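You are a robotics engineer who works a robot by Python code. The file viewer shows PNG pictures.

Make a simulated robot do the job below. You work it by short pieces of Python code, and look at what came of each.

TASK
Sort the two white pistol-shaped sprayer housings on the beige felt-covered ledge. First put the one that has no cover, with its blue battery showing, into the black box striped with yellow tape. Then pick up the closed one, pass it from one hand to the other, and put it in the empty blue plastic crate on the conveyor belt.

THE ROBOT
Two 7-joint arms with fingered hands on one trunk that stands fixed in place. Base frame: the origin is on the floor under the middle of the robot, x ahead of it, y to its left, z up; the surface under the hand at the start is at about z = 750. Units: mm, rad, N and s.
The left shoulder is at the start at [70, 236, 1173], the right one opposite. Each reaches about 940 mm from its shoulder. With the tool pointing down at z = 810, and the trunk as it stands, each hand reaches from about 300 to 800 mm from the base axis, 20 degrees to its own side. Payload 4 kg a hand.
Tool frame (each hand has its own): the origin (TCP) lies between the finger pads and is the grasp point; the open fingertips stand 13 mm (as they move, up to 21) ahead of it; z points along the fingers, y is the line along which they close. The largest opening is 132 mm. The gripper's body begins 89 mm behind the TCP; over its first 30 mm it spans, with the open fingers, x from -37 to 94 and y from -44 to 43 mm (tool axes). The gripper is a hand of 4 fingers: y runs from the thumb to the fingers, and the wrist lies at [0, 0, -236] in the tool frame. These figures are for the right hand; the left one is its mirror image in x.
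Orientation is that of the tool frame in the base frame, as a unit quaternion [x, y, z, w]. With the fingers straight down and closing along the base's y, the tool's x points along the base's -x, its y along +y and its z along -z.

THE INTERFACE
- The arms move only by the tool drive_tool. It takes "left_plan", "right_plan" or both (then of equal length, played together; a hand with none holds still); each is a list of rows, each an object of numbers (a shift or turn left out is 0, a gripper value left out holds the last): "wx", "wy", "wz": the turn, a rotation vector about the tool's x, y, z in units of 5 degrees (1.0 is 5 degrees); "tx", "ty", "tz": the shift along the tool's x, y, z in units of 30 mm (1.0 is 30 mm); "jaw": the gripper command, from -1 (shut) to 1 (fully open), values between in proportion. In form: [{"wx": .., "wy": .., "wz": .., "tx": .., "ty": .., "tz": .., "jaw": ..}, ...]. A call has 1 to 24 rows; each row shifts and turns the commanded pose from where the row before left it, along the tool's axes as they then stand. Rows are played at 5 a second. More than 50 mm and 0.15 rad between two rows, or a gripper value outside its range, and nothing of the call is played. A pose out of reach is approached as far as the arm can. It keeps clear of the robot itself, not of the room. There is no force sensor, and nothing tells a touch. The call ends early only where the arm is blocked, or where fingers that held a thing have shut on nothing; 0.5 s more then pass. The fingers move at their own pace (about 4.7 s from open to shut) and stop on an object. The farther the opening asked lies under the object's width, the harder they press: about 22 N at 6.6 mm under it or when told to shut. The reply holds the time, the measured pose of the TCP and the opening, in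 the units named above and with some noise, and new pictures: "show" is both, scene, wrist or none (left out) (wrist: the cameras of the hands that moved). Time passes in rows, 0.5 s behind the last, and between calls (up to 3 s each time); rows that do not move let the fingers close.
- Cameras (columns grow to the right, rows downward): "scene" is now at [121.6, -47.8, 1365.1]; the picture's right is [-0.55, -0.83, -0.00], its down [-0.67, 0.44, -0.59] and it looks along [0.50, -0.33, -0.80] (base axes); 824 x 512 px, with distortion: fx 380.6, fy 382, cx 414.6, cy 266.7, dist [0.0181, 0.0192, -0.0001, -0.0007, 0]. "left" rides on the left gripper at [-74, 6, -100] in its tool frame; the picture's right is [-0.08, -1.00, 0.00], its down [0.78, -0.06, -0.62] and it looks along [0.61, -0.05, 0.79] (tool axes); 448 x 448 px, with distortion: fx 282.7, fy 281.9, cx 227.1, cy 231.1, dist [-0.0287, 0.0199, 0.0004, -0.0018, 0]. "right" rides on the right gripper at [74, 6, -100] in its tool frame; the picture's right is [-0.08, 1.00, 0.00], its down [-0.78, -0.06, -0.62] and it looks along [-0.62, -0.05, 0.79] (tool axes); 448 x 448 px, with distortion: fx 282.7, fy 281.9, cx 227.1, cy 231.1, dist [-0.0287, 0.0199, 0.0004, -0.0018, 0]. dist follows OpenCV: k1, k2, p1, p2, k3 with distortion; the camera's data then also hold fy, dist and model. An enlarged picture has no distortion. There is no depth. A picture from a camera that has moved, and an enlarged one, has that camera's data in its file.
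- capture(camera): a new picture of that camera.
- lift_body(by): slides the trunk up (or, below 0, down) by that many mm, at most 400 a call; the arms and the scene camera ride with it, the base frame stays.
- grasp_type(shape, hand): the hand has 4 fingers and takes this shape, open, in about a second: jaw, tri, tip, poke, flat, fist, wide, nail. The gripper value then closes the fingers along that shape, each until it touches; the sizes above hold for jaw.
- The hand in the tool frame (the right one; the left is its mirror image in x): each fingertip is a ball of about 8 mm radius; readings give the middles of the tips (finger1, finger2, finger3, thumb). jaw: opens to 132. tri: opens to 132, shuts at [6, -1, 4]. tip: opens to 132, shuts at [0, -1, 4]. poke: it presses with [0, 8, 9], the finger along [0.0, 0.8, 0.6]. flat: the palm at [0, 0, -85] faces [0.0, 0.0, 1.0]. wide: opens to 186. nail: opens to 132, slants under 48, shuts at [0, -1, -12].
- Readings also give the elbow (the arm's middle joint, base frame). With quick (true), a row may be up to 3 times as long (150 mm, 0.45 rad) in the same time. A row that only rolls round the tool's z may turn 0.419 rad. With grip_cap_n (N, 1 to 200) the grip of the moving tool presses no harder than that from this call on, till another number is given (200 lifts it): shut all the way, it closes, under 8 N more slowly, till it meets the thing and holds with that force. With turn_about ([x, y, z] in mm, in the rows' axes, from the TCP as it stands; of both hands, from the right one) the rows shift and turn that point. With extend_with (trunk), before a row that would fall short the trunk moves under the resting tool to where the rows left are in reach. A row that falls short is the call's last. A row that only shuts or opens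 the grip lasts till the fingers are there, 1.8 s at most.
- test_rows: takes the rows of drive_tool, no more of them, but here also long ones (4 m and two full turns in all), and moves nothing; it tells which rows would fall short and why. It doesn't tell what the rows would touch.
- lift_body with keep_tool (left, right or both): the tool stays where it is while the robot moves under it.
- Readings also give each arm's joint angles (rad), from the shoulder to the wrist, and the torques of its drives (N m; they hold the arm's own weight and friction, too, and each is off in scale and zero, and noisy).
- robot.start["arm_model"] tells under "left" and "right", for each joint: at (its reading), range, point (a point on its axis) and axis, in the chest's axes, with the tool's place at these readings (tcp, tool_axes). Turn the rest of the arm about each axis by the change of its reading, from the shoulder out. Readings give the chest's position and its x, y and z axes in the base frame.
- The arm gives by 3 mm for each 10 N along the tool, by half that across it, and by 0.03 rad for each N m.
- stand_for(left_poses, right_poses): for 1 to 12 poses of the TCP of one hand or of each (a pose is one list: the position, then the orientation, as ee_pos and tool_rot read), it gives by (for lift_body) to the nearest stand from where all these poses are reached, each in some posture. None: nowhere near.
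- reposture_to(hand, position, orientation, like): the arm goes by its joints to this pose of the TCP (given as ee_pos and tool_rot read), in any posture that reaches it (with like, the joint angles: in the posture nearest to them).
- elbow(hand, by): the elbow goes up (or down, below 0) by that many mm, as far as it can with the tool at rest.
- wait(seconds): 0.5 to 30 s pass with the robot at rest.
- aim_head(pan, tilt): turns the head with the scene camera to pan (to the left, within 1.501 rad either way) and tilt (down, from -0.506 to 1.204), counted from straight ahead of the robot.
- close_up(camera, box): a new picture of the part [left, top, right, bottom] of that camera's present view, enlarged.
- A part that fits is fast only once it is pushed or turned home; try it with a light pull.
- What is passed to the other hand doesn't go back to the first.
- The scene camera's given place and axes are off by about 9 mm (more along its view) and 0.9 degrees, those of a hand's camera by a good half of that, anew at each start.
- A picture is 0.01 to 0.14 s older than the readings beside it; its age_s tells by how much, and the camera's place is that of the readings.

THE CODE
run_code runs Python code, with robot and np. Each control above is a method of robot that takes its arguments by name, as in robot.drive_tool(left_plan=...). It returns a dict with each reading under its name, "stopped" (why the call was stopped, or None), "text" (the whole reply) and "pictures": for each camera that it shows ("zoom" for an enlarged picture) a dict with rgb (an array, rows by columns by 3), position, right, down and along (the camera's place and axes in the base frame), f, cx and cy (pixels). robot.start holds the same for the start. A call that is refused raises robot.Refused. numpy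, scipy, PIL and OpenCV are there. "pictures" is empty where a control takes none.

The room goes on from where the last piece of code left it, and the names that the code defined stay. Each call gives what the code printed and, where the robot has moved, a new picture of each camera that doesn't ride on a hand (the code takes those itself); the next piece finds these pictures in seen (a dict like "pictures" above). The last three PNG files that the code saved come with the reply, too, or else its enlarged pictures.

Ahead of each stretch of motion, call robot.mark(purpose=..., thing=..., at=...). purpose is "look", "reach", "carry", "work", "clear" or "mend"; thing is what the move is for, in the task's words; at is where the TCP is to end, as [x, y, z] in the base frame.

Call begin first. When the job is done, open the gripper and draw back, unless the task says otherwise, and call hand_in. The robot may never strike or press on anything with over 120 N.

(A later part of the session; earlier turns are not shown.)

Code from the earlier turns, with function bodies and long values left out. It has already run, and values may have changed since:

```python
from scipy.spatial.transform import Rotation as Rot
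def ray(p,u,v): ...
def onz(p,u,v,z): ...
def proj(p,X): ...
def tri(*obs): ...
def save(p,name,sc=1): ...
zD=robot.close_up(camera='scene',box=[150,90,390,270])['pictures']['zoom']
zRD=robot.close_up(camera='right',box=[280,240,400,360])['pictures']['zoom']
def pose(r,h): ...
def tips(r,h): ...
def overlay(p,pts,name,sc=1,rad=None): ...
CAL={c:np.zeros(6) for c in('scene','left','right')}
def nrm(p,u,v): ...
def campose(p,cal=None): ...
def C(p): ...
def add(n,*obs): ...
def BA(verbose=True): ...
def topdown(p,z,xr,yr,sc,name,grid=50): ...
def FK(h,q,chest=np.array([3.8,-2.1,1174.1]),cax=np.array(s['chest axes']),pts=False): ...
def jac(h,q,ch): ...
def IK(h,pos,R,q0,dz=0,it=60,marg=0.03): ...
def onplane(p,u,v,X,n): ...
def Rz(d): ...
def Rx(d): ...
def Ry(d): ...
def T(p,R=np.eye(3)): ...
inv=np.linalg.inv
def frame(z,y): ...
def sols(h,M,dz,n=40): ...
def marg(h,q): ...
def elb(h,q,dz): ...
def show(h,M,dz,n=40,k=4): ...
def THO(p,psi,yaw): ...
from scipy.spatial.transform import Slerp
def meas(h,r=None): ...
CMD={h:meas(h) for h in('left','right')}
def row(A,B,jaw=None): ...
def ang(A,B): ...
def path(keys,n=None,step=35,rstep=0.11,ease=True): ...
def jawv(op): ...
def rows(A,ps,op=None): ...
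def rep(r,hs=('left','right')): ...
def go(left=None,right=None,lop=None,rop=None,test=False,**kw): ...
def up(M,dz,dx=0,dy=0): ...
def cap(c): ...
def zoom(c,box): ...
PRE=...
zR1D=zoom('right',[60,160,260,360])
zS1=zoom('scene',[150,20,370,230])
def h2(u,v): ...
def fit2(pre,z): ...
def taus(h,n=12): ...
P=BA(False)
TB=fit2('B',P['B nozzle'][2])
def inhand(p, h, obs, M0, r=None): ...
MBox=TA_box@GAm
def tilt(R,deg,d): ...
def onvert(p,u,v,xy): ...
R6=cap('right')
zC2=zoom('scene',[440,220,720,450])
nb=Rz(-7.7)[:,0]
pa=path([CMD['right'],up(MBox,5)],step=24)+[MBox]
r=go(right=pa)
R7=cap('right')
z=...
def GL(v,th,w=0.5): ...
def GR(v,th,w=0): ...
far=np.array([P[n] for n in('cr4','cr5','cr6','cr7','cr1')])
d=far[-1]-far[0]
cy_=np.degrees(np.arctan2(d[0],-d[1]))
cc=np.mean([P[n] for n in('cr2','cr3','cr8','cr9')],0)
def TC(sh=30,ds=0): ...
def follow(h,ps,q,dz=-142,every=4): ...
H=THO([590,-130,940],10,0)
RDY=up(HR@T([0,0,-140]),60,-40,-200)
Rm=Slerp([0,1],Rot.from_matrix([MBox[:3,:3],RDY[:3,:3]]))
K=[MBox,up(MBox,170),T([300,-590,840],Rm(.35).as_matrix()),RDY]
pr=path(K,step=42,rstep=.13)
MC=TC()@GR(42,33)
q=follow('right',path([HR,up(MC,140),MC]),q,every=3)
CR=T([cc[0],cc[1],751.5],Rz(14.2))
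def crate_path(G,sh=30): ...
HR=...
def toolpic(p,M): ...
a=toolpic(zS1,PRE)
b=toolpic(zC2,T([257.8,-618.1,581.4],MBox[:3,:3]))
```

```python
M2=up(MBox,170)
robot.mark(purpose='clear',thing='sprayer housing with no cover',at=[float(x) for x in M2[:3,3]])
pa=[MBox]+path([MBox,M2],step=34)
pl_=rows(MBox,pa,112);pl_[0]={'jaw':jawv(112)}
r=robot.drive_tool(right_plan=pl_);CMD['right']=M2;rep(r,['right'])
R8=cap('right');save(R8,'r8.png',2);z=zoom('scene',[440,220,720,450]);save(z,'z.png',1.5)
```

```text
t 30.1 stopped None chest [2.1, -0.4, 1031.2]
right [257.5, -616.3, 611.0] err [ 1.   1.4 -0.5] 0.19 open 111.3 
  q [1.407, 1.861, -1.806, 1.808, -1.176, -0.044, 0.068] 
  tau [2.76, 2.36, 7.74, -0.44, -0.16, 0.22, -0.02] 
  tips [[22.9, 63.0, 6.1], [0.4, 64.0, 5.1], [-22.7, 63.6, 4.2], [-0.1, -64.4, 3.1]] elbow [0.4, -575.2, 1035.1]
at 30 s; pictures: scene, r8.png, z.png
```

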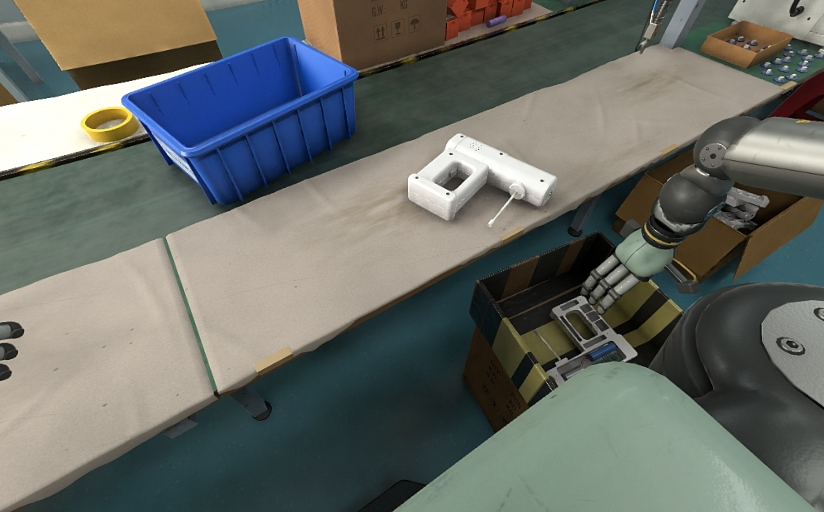

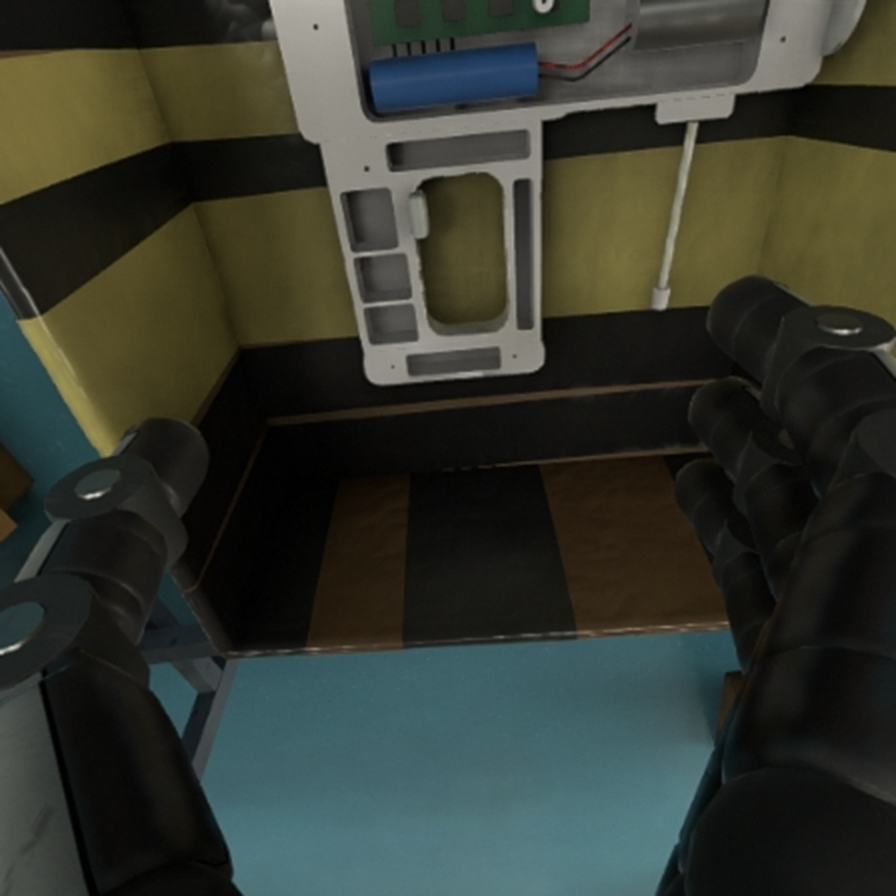

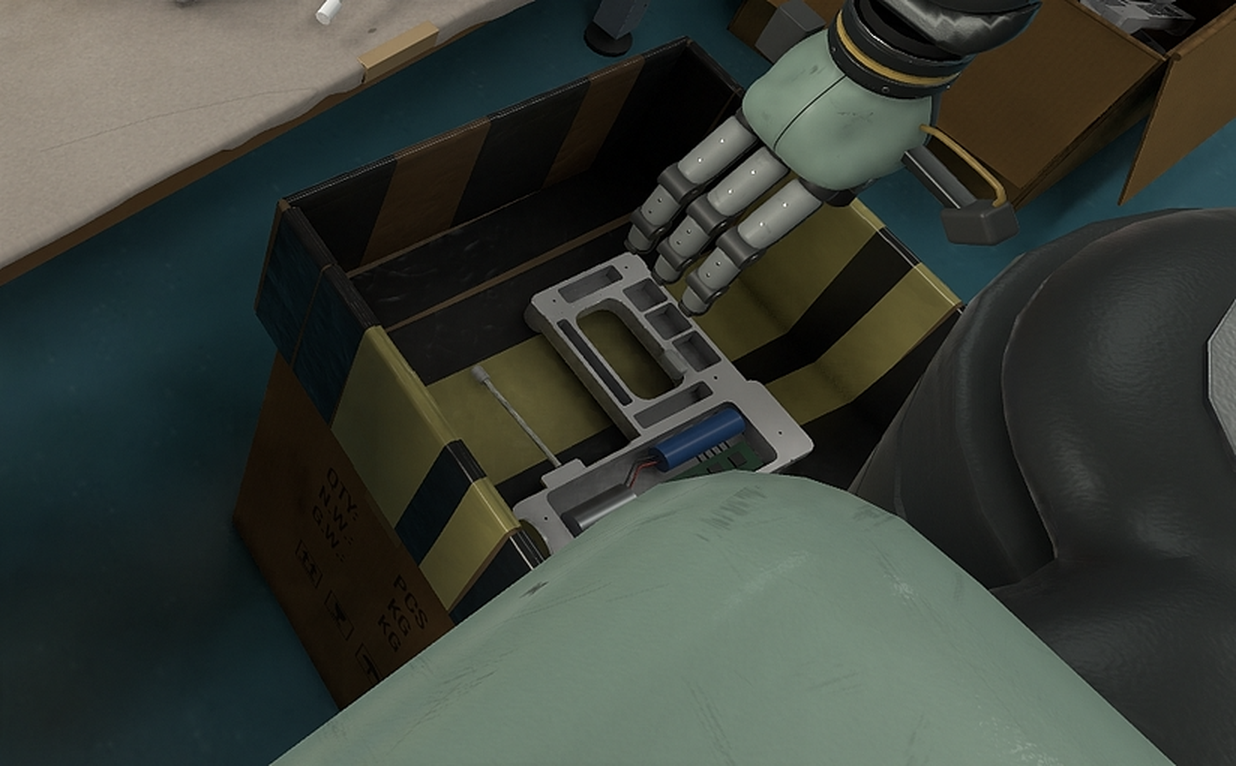

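```python
for th in(38,39,40,41,42):
    MB=TB@GL(97,th);PB=up(MB@T([0,0,-80]),10)
    print(th);go(left=path([CMD['left'],PB],n=12)+path([PB,MB],n=5),test=True)
HR=H@GR(42,30)
RDY=T([480,-490,975],HR[:3,:3])
Rm=Slerp([0,1],Rot.from_matrix([MBox[:3,:3],RDY[:3,:3]]))
K=[M2,T([295,-595,830],Rm(.35).as_matrix()),RDY]
for th,sh in((27,45),(28,45),(29,45),(30,45),(29,30),(30,30)):
    G=GR(42,th);HR=H@G
    print(th,sh);go(right=path(K,n=12,ease=False)+path([RDY,HR],n=3,ease=False)+path([HR,crate_path(G,sh)[0]],n=5,ease=False)+crate_path(G,sh)[1:],test=True)
```

```text
38
every row is in reach
left fingertips at the last pose, as now bent (base frame): [[463.0, -389.0, 765.0], [469.0, -406.0, 779.0], [474.0, -423.0, 793.0], [595.0, -362.0, 781.0]]
39
every row is in reach
left fingertips at the last pose, as now bent (base frame): [[463.0, -389.0, 764.0], [469.0, -406.0, 779.0], [474.0, -423.0, 793.0], [595.0, -362.0, 780.0]]
40
every row is in reach
left fingertips at the last pose, as now bent (base frame): [[463.0, -389.0, 764.0], [469.0, -406.0, 779.0], [474.0, -423.0, 794.0], [595.0, -362.0, 781.0]]
41
every row is in reach
left fingertips at the last pose, as now bent (base frame): [[463.0, -390.0, 764.0], [469.0, -406.0, 779.0], [474.0, -423.0, 794.0], [595.0, -362.0, 781.0]]
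42
every row is in reach
left fingertips at the last pose, as now bent (base frame): [[463.0, -390.0, 763.0], [469.0, -406.0, 779.0], [474.0, -422.0, 794.0], [595.0, -362.0, 780.0]]
27 45
right hand would fall short: row 21, 22, 23 (row 21: joint 3 at its end (1 is at the shoulder); short by 8.0 mm and 0.017 rad; another posture of the arm reaches the last pose; with extend_with the robot looks for a place from which the rows are in reach)
right fingertips at the last pose, as now bent (base frame): [[920.0, -230.0, 787.0], [900.0, -236.0, 778.0], [880.0, -241.0, 767.0], [868.0, -111.0, 779.0]]
28 45
right hand would fall short: row 22, 23 (row 22: joint 3 at its end (1 is at the shoulder); short by 41.0 mm and 0.052 rad; another posture of the arm reaches the last pose; with extend_with the robot looks for a place from which the rows are in reach)
right fingertips at the last pose, as now bent (base frame): [[920.0, -230.0, 788.0], [900.0, -236.0, 778.0], [881.0, -241.0, 767.0], [868.0, -111.0, 780.0]]
29 45
right hand would fall short: row 22, 23 (row 22: joint 3 at its end (1 is at the shoulder); short by 21.0 mm and 0.035 rad; another posture of the arm reaches the last pose; with extend_with the robot looks for a place from which the rows are in reach)
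right fingertips at the last pose, as now bent (base frame): [[920.0, -230.0, 788.0], [900.0, -236.0, 778.0], [881.0, -241.0, 766.0], [868.0, -111.0, 779.0]]
30 45
right hand would fall short: row 22 (row 22: joint 3 at its end (1 is at the shoulder); short by 9.0 mm and 0.017 rad; another posture of the arm reaches the last pose; with extend_with the robot looks for a place from which the rows are in reach)
right fingertips at the last pose, as now bent (base frame): [[920.0, -230.0, 788.0], [900.0, -236.0, 778.0], [881.0, -241.0, 766.0], [868.0, -111.0, 779.0]]
29 30
right hand would fall short: row 22, 23 (row 22: joint 3 at its end (1 is at the shoulder); short by 41.0 mm and 0.052 rad; another posture of the arm reaches the last pose; with extend_with the robot looks for a place from which the rows are in reach)
right fingertips at the last pose, as now bent (base frame): [[924.0, -244.0, 788.0], [904.0, -251.0, 778.0], [884.0, -255.0, 766.0], [871.0, -126.0, 779.0]]
30 30
right hand would fall short: row 22, 23 (row 22: joint 3 at its end (1 is at the shoulder); short by 21.0 mm and 0.017 rad; another posture of the arm reaches the last pose; with extend_with the robot looks for a place from which the rows are in reach)
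right fingertips at the last pose, as now bent (base frame): [[924.0, -245.0, 788.0], [904.0, -251.0, 778.0], [885.0, -256.0, 766.0], [871.0, -126.0, 779.0]]
at 30 s; pictures: scene
```

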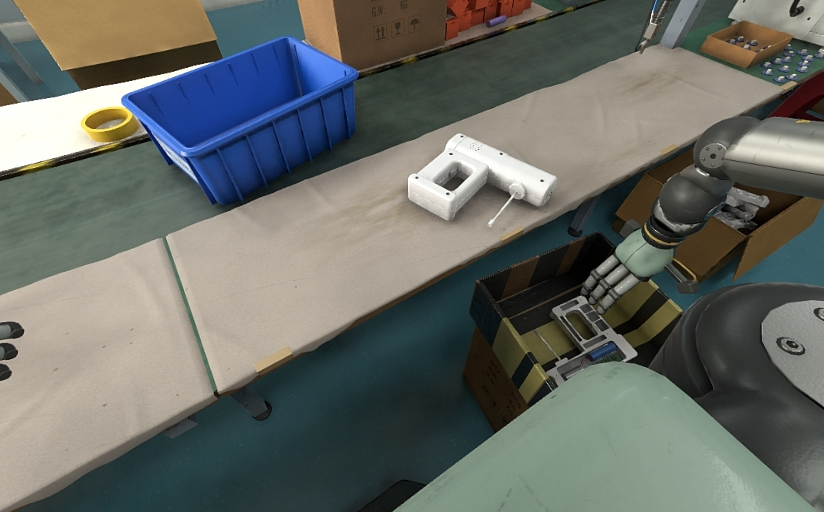

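```python
MB=TB@GL(95,39);PB=up(MB@T([0,0,-75]),10)
HR=H@GR(42,28);RDY=T([480,-490,975],HR[:3,:3])
Rm=Slerp([0,1],Rot.from_matrix([MBox[:3,:3],RDY[:3,:3]]))
K=[M2,T([295,-595,830],Rm(.35).as_matrix()),RDY]
pr=path(K,n=24,step=42,rstep=.13);pl=path([CMD['left'],up(PB,40,-3,120),PB],n=24)
hand_pts=np.array([[x,y,z,1] for x,y,z in[(40,82,13),(-40,82,13),(0,-85,13),(94,20,-89),(94,-10,-120),(-60,0,-120),(-50,0,-236),(50,0,-236),(0,50,-236),(0,-50,-236)]])
for M in pr[::2]:
    W=(M@hand_pts.T).T;print(round(np.min(np.hypot(np.maximum(398-W[:,0],0),np.maximum(W[:,2]-751,0)))),end=' ')
print();go(left=pl,right=pr,test=True)
robot.mark(purpose='reach',thing='closed sprayer housing',at=[float(x) for x in MB[:3,3]])
r=go(left=pl,right=pr,rop=124)
L3=cap('left');R9=cap('right');save(L3,'l3.png',2);save(R9,'r9.png',2)
```

```text
85 98 102 99 122 131 111 97 100 118 136 139 
every row is in reach
left fingertips at the last pose, as now bent (base frame): [[448.0, -346.0, 833.0], [454.0, -363.0, 847.0], [460.0, -380.0, 862.0], [581.0, -319.0, 849.0]]
right fingertips at the last pose, as now bent (base frame): [[515.0, -495.0, 916.0], [495.0, -485.0, 912.0], [475.0, -475.0, 908.0], [471.0, -487.0, 1039.0]]
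t 36.1 stopped None chest [3.9, -2.3, 1032.4]
left [515.4, -337.8, 850.8] err [-2.4  2.1  0.3] 0.17 open 116.4 
  q [1.854, -0.223, -1.723, 1.306, -0.782, 0.073, 0.422] 
  tau [18.3, 3.42, 10.45, -2.37, 1.48, -0.07, -0.23] 
  tips [[-22.8, 65.5, 5.9], [0.7, 65.6, 6.5], [23.0, 65.7, 6.1], [-0.8, -68.6, 3.3]] elbow [386.7, 125.9, 1124.3]
right [482.4, -489.6, 974.2] err [ 2.4  0.4 -0.8] 0.42 open 123.6 
  q [2.147, 1.81, -2.154, 1.52, -0.182, 1.333, -1.96] 
  tau [6.22, -10.9, 9.36, 0.86, 1.45, 0.38, -0.12] 
  tips [[23.8, 70.2, 5.1], [-0.3, 69.8, 5.0], [-22.8, 70.0, 5.0], [0.0, -72.3, 2.6]] elbow [33.5, -576.6, 988.0]
at 36 s; pictures: scene, l3.png, r9.png
```

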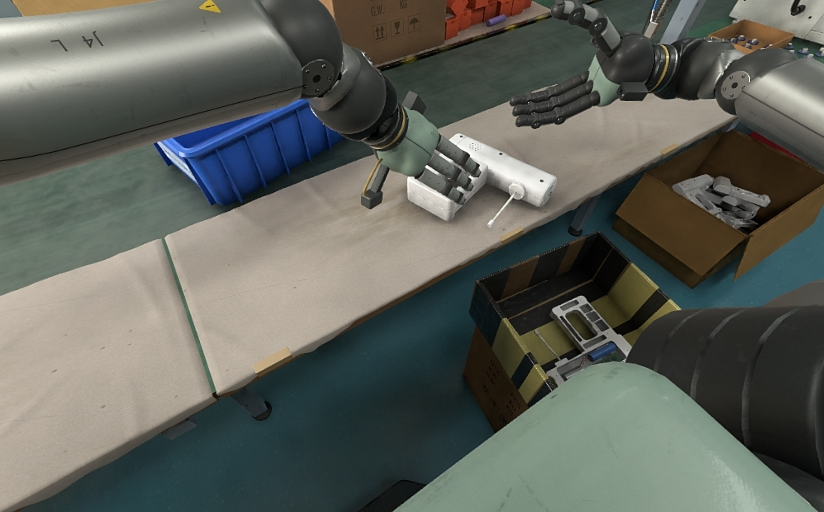

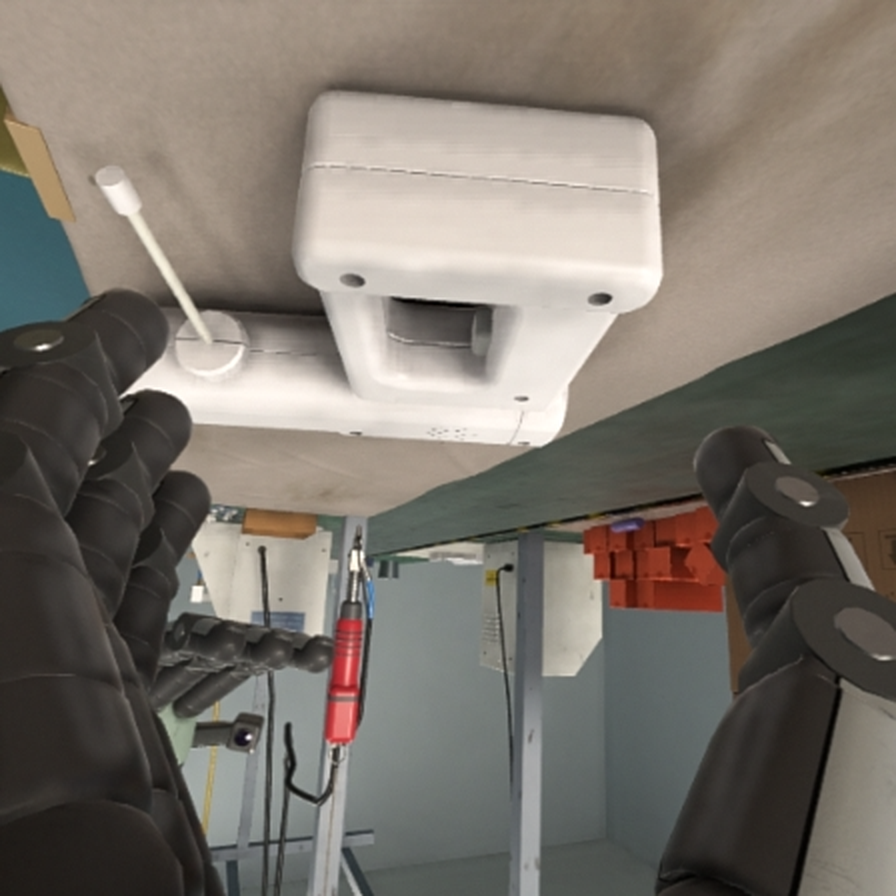

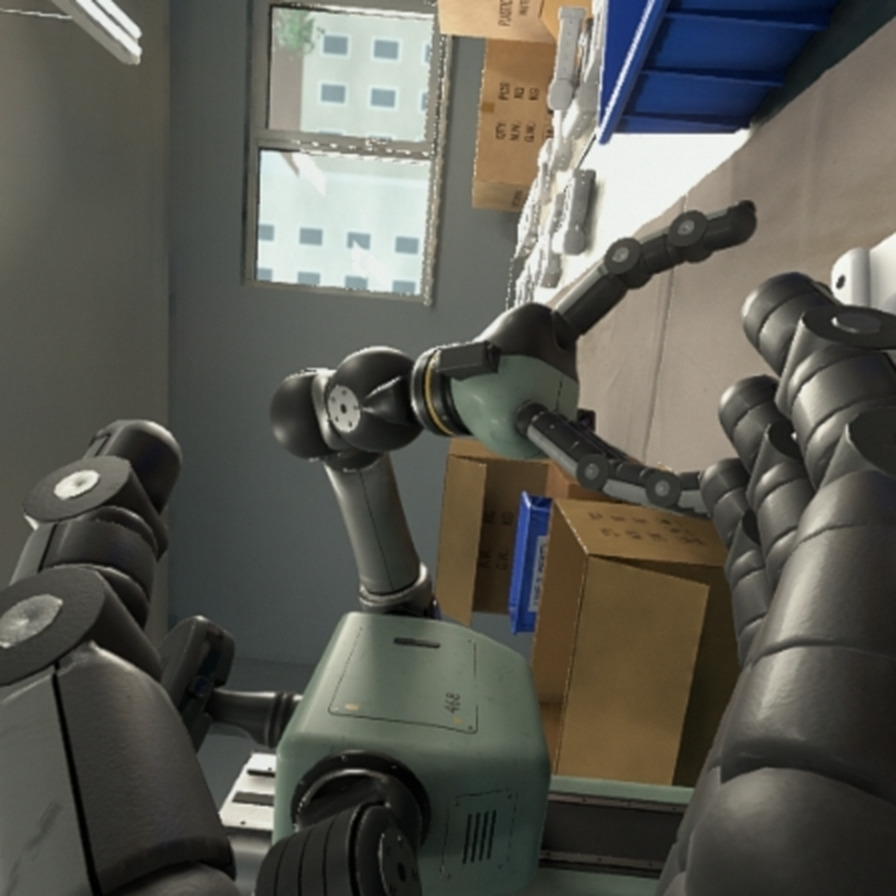

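```python
for n,uv in [('B foot front',(352,280.5)),('B foot rear',(600,298.5)),('B handle',(521,398.5)),('B rear',(524,443)),('B mid',(356,433.5)),('B tube',(119,191))]:
    print(n,proj(C(L3),P[n])*2,uv);add(n,(L3,*h2(*uv)))
P=BA(False);TB=fit2('B',P['B nozzle'][2]);print(CAL,P['spot'],P['B nozzle'],P['B foot rear'],P['B handle'])
r9=r
zH=zoom('scene',[570,30,700,130]);zHL=zoom('scene',[350,70,490,220]);zRL=zoom('right',[190,130,320,260])
save(zH,'a.png',1.3);save(zHL,'b.png',1.3);save(zRL,'c.png',2)
```

```text
B foot front [336.312 283.901] (352, 280.5)
B foot rear [587.368 300.063] (600, 298.5)
B handle [511.324 400.67 ] (521, 398.5)
B rear [514.522 445.491] (524, 443)
B mid [346.966 435.1  ] (356, 433.5)
B tube [102.201 196.507] (119, 191)
B [ 419.894 -527.697] 18.956542099406576 0.4812378410230167
{'scene': array([ 1.842, -9.484, -2.604,  0.012, -0.005, -0.008]), 'left': array([ 0.826, -1.073, -0.692,  0.008,  0.002,  0.005]), 'right': array([ 2.075,  1.366, -0.043, -0.004,  0.003,  0.01 ])} [ 490.502 -441.178  749.271] [ 419.714 -527.264  776.053] [ 556.578 -336.152  801.959] [ 583.63  -428.788  796.032]
at 36 s; pictures: a.png, b.png, c.png
```

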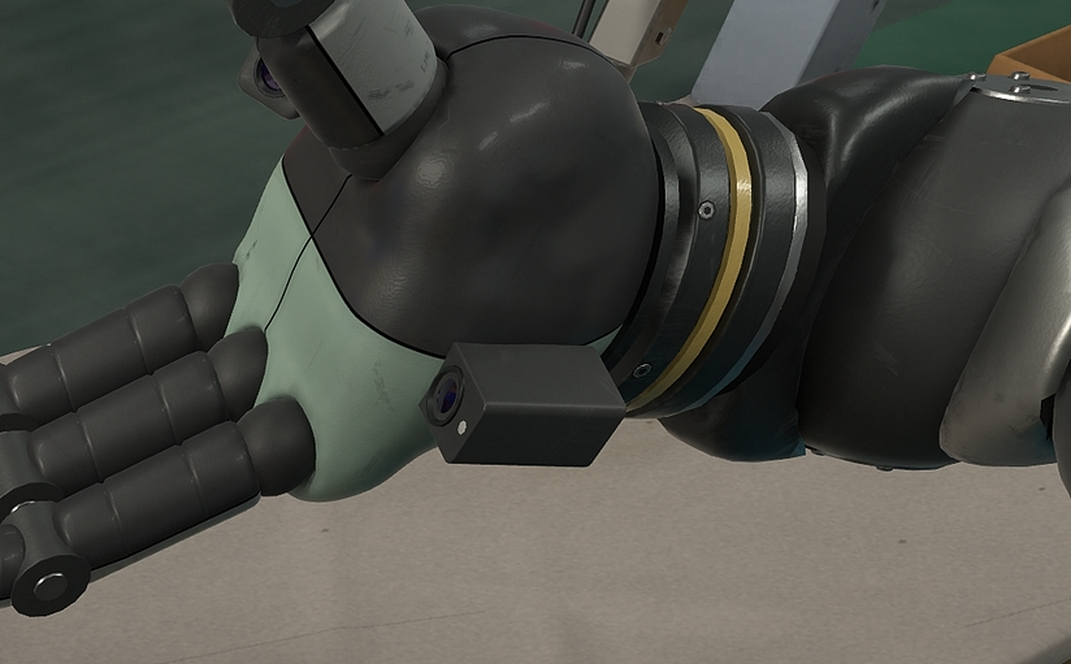

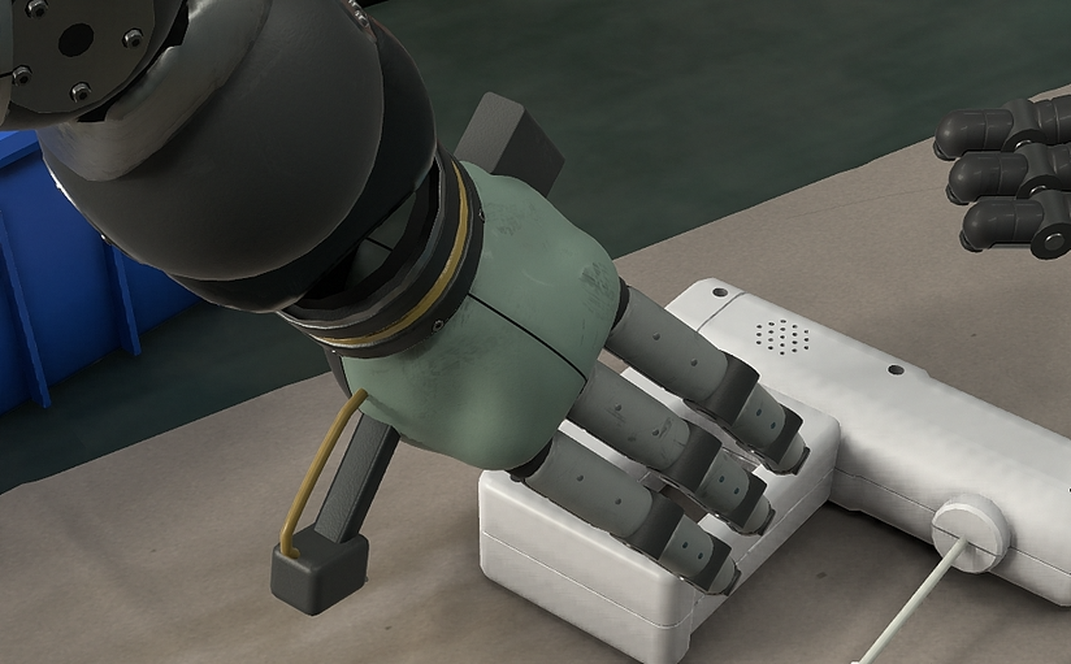

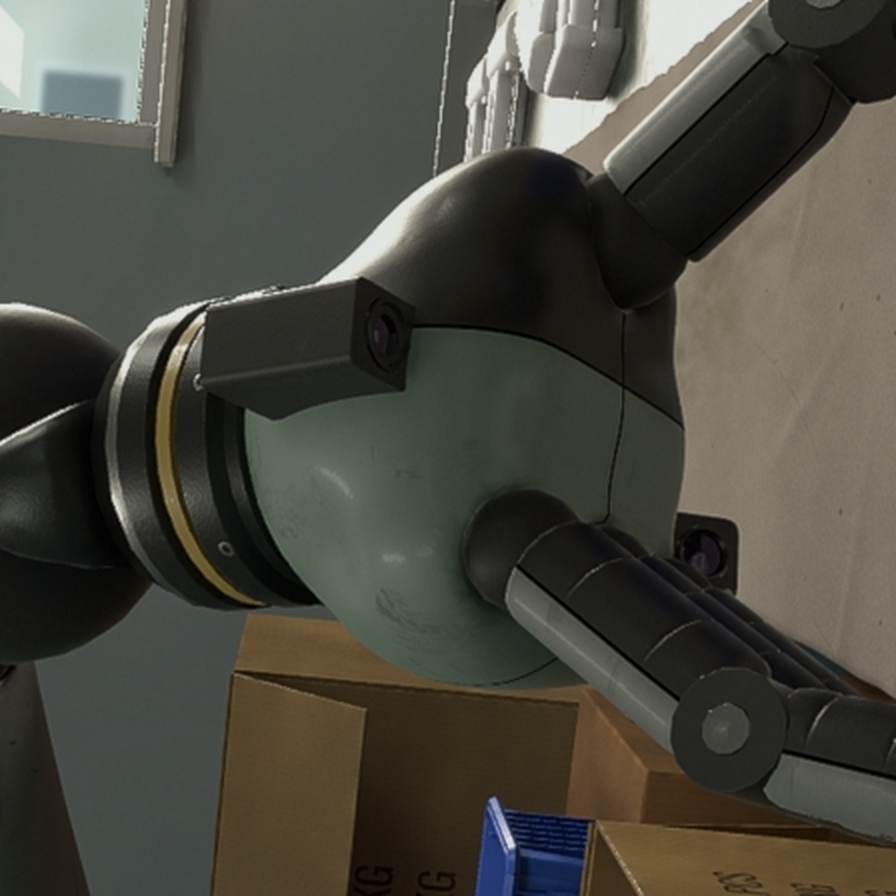

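```python
a=toolpic(zHL,meas('left',r9));b=toolpic(zRL,meas('left',r9));c=toolpic(zH,meas('right',r9))
print(tri((a,526/1.3,108/1.3),(b,*h2(203,376))),tri((a,565/1.3,160/1.3),(b,*h2(351,354))),tri((a,487/1.3,92/1.3),(b,*h2(208,308))))
for uv,y in[((484,404),-8),((627,405),-8),((454,344),-8),((448,463),7),((591,465),7)]:
    o,d=ray(c,uv[0]/1.3,uv[1]/1.3);print((o+d*(y-o[1])/d[1]).round(1))
far=np.array([P[n] for n in('cr4','cr5','cr6','cr7','cr1')]);d=far[-1]-far[0];print(np.degrees(np.arctan2(d[0],-d[1])))
d=P['rib bot']-P['rb1'];print(np.degrees(np.arctan2(d[0],-d[1])))
cc=np.mean([P[n] for n in('cr2','cr3','cr8','cr9')],0);print(cc,P['rb3'])
CR=T([cc[0],cc[1],751.5],Rz(14.4))
def inC(X): return (inv(CR)@np.r_[X,1])[:3].round(1)
for z in(868,872,876):
    print(z,'near lip',[inC(onz(C(p),u,v,z))[0] for p,u,v in[(zR1D,*h2(200,309)),(zR1D,*h2(700,383)),(zD,400,292),(zD,600,175),(zRD,270,213)]],'far lip',[inC(onz(C(p),u,v,z))[0] for p,u,v in[(zR1D,*h2(400,770)),(zD,300,128),(zRD,270,401)]])
for dz in(-142,-100,-70,-40):
    out=[]
    for hz in(0,40,80,120,150):
        for th in np.arange(22,40,.5):
            M=up(TC(45)@GR(42,th),hz);q,e=IK('right',M[:3,3],M[:3,:3],[1.7,0.04,-2.45,0.3,-.6,.65,-2.55],dz,it=100,marg=0)
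            if e<.6:break
        out.append(th)
    print(dz,out)
```

```text
(array([  51.918,    6.658, -134.552]), [1.0, 1.0]) (array([  51.506,    6.89 , -104.987]), [0.9, 0.9]) (array([  51.159,   -5.542, -136.096]), [1.3, 1.3])
[ -56.1   -8.  -102.8]
[ -55.1   -8.  -133.9]
[ -37.8   -8.  -102.9]
[ -54.4    7.  -104.7]
[ -53.8    7.  -136.4]
14.674825462615082
14.180812906707832
[ 867.407 -168.417  867.038] [ 755.703 -170.287  746.218]
868 near lip [np.float64(-100.2), np.float64(-100.1), np.float64(-100.2), np.float64(-101.2), np.float64(-98.7)] far lip [np.float64(114.0), np.float64(117.5), np.float64(114.6)]
872 near lip [np.float64(-103.7), np.float64(-103.6), np.float64(-104.9), np.float64(-105.8), np.float64(-104.4)] far lip [np.float64(107.4), np.float64(111.1), np.float64(106.6)]
876 near lip [np.float64(-107.2), np.float64(-107.1), np.float64(-109.6), np.float64(-110.5), np.float64(-110.1)] far lip [np.float64(100.7), np.float64(104.7), np.float64(98.6)]
-142 [np.float64(31.0), np.float64(31.0), np.float64(32.0), np.float64(33.0), np.float64(34.0)]
-100 [np.float64(31.5), np.float64(31.0), np.float64(31.0), np.float64(32.0), np.float64(32.5)]
-70 [np.float64(32.5), np.float64(31.5), np.float64(31.0), np.float64(31.5), np.float64(32.0)]
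-40 [np.float64(34.0), np.float64(32.0), np.float64(31.5), np.float64(31.0), np.float64(31.5)]
at 36 s; pictures: none, as the robot has not moved
```

```python
TB[2,3]=777.0
MB=TB@GL(96,39,0)
err=meas('left')[:3,3]-CMD['left'][:3,3]
MBc=T(-err*0.8)@MB
pl=path([CMD['left'],MBc@T([0,0,-35]),MBc],step=20)
go(left=pl,test=True)
r=go(left=pl)
print('in object',(inv(TB)@meas('left'))[:3,3],[(inv(TB)@np.r_[t,1])[:3].round(1) for t in tips(r,'left')])
L4=cap('left');save(L4,'l4.png',2);z=zoom('scene',[360,110,570,260]);save(z,'z.png',1.5);R10=cap('right');save(R10,'r.png',2)
for n in('B foot front','B foot rear','B tube'):print(n,proj(C(L4),P[n])*2)
```

```text
every row is in reach
left fingertips at the last pose, as now bent (base frame): [[468.0, -392.0, 763.0], [474.0, -409.0, 777.0], [479.0, -425.0, 792.0], [600.0, -364.0, 779.0]]
t 37.9 stopped None chest [3.0, -3.1, 1031.5]
left [535.3, -382.5, 781.1] err [-1.8  2.4  0.5] 0.18 open 116.4 
  q [1.703, -0.4, -1.798, 1.004, -0.724, 0.091, 0.288] 
  tau [19.73, 2.33, 9.41, -1.66, 1.32, -0.11, -0.13] 
  tips [[-22.8, 65.5, 5.9], [0.7, 65.6, 6.5], [23.0, 65.7, 6.1], [-0.8, -68.6, 3.3]] elbow [374.4, 72.8, 1065.5]
in object [156.314  99.833   4.1  ] [array([ 90.8, 113.9, -14.8]), array([90.7, 95.3, -0.5]), array([90.6, 78.3, 13.9]), array([224.9,  98.2,   1. ])]
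B foot front [244.066 519.23 ]
B foot rear [682.534 541.313]
B tube [-102.95   318.264]
at 38 s; pictures: scene, l4.png, z.png, r.png
```

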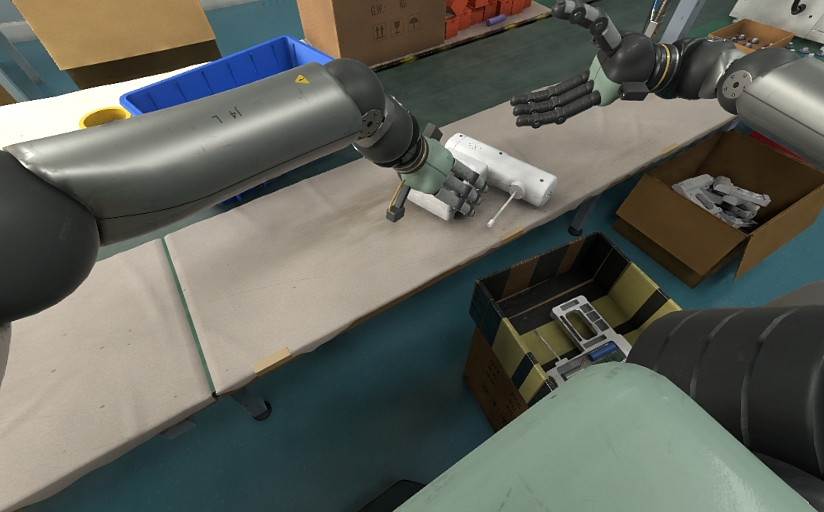

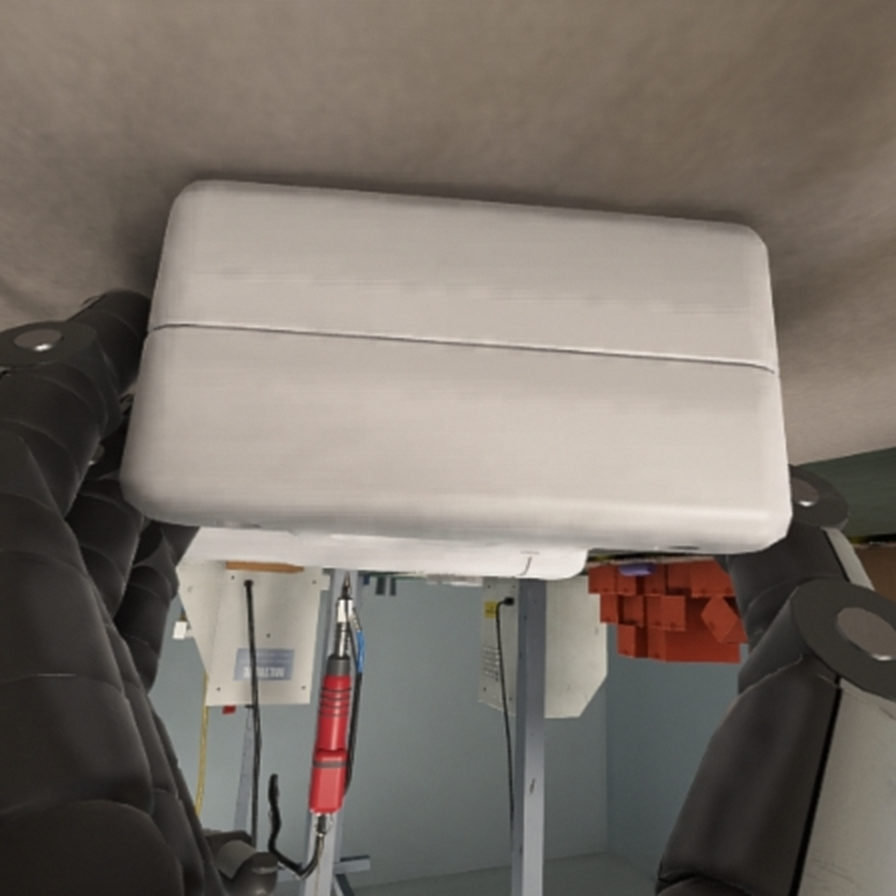

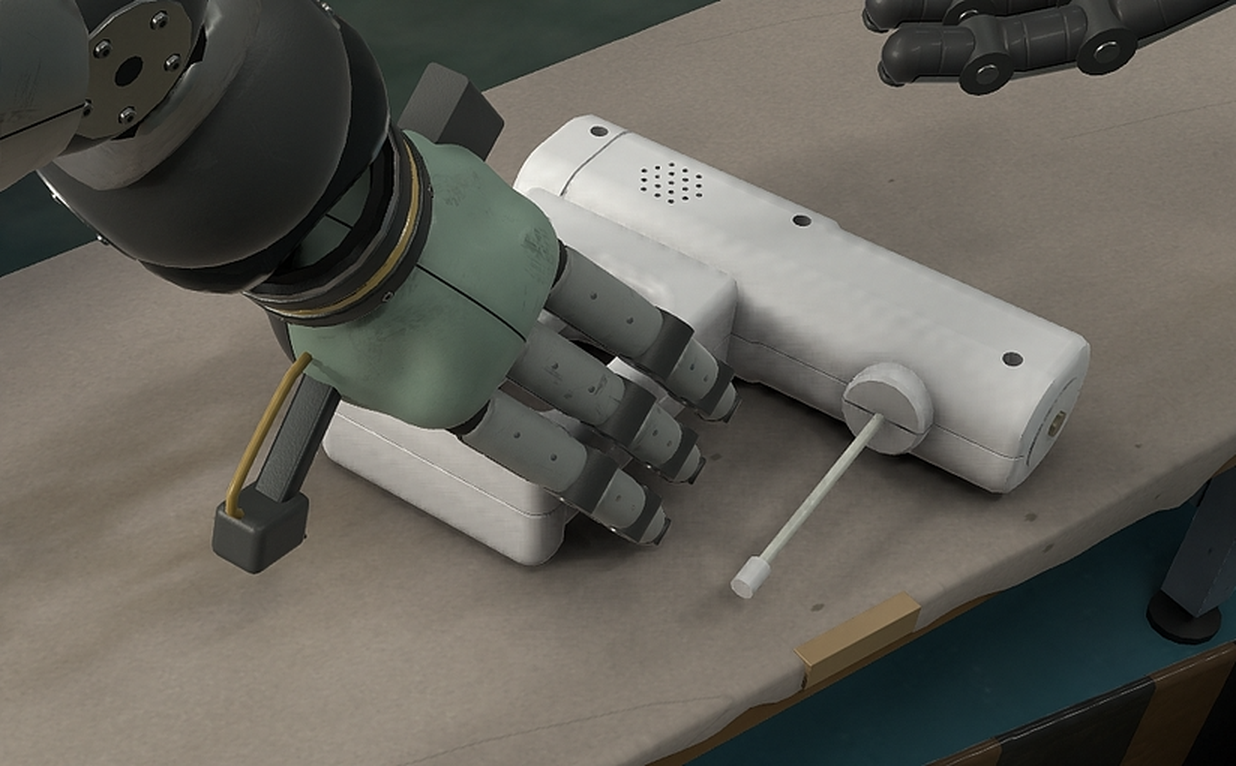

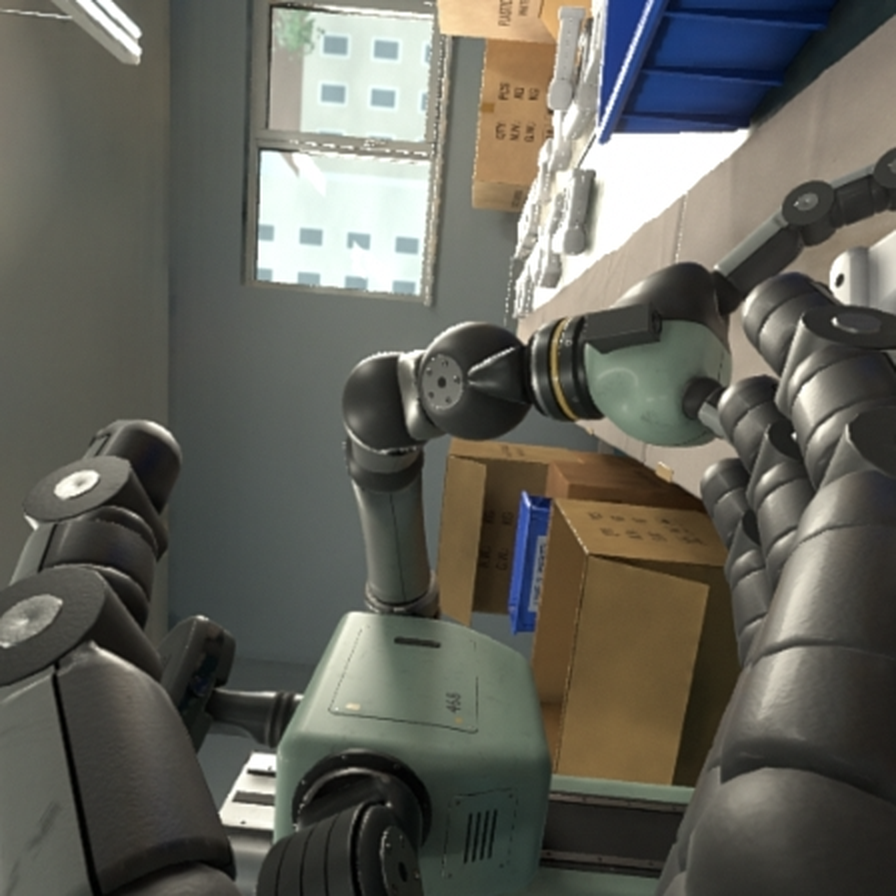

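```python
r=robot.drive_tool(left_plan=[{'jaw':-1},{},{}]);rep(r,['left'])
print([(inv(TB)@np.r_[t,1])[:3].round(1) for t in tips(r,'left')])
L5=cap('left');save(L5,'l5.png',2);z5=zoom('scene',[360,110,570,260]);save(z5,'z.png',1.5);r5=r
```

```text
t 40.3 stopped None chest [2.9, -3.1, 1031.5]
left [535.6, -382.4, 781.2] err [-1.5  2.5  0.6] 0.18 open 86.4 
  q [1.703, -0.398, -1.798, 1.004, -0.723, 0.091, 0.288] 
  tau [17.93, 2.98, 8.58, -1.54, 1.35, 0.02, -0.23] 
  tips [[-23.0, 51.4, 5.2], [-0.3, 50.7, 4.8], [23.7, 51.6, 4.8], [0.0, -53.4, 4.2]] elbow [376.5, 72.5, 1064.1]
[array([105.3, 114.5, -14.3]), array([105.9,  97.1,   0.3]), array([105. ,  78.5,  15.5]), array([210. ,  97.1,   0.9])]
at 40 s; pictures: scene, l5.png, z.png
```

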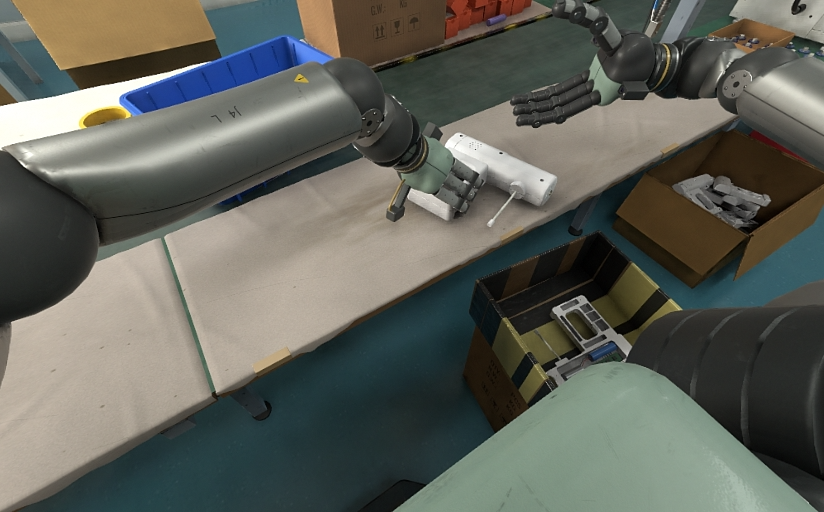

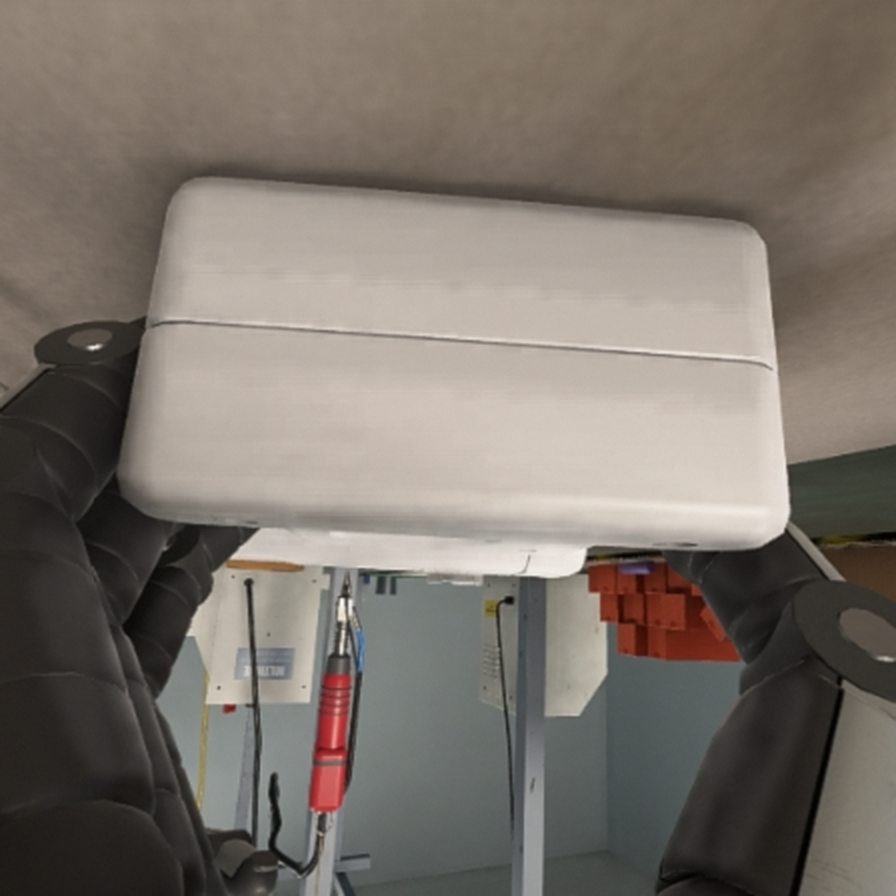

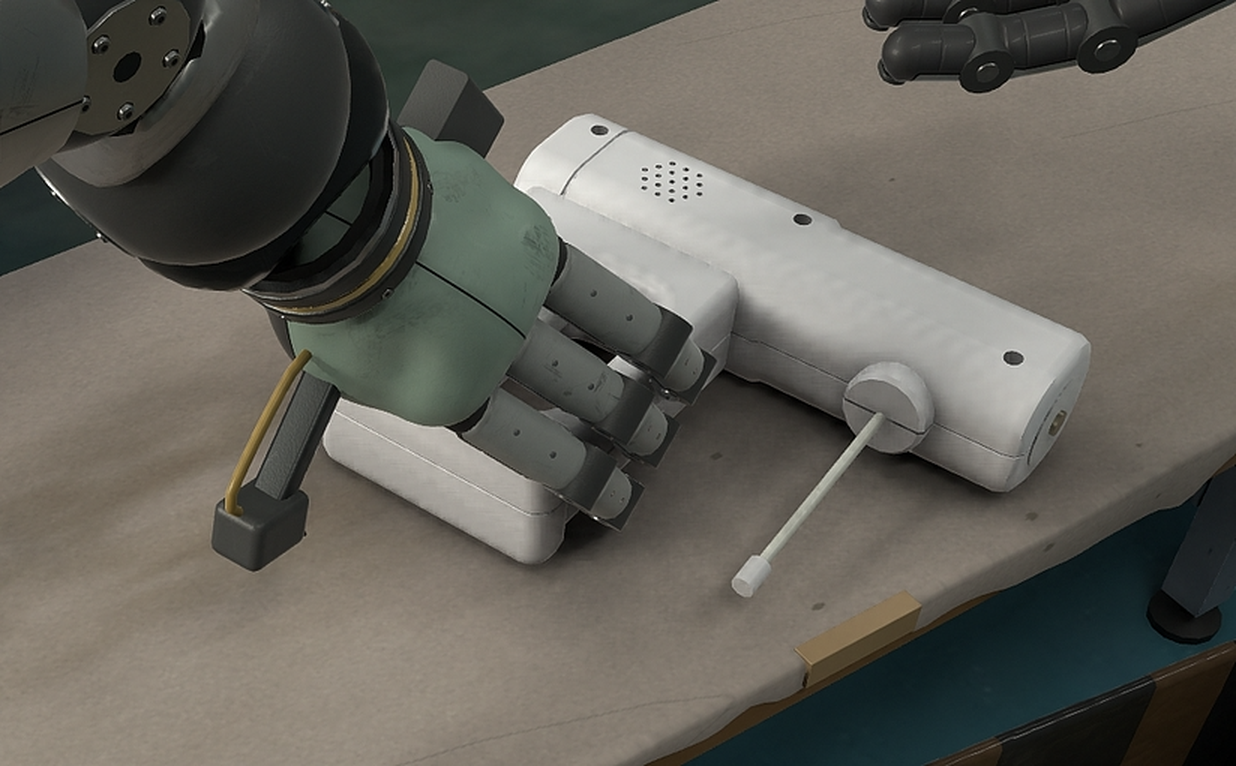

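```python
GLm=inv(TB)@meas('left')
H=THO([590,-130,940],10,0);HL=H@GLm
M3=up(MBc,45,-2,18)
pl=path([MBc,up(MBc,15,0,3),M3],step=12)
go(left=pl+path([M3,HL],n=12),test=True)
robot.mark(purpose='carry',thing='closed sprayer housing, to the other hand',at=[float(x) for x in HL[:3,3]])
r=go(left=pl)
L6=cap('left');save(L6,'l6.png',2);z6=zoom('scene',[360,80,590,240]);save(z6,'z.png',1.5)
```

```text
every row is in reach
left fingertips at the last pose, as now bent (base frame): [[530.0, -143.0, 982.0], [548.0, -128.0, 986.0], [565.0, -114.0, 989.0], [566.0, -128.0, 882.0]]
t 42.0 stopped None chest [3.0, -3.2, 1031.5]
left [532.5, -367.6, 828.0] err [-2.6 -0.7  2.4] 0.13 open 86.1 
  q [1.784, -0.33, -1.724, 1.105, -0.792, 0.096, 0.323] 
  tau [19.56, 4.25, 11.83, -2.54, 1.96, -0.21, 0.0] 
  tips [[-23.0, 51.4, 5.2], [-0.3, 50.7, 4.8], [23.7, 51.6, 4.8], [0.0, -53.4, 4.2]] elbow [381.1, 95.4, 1095.7]
at 42 s; pictures: scene, l6.png, z.png
```

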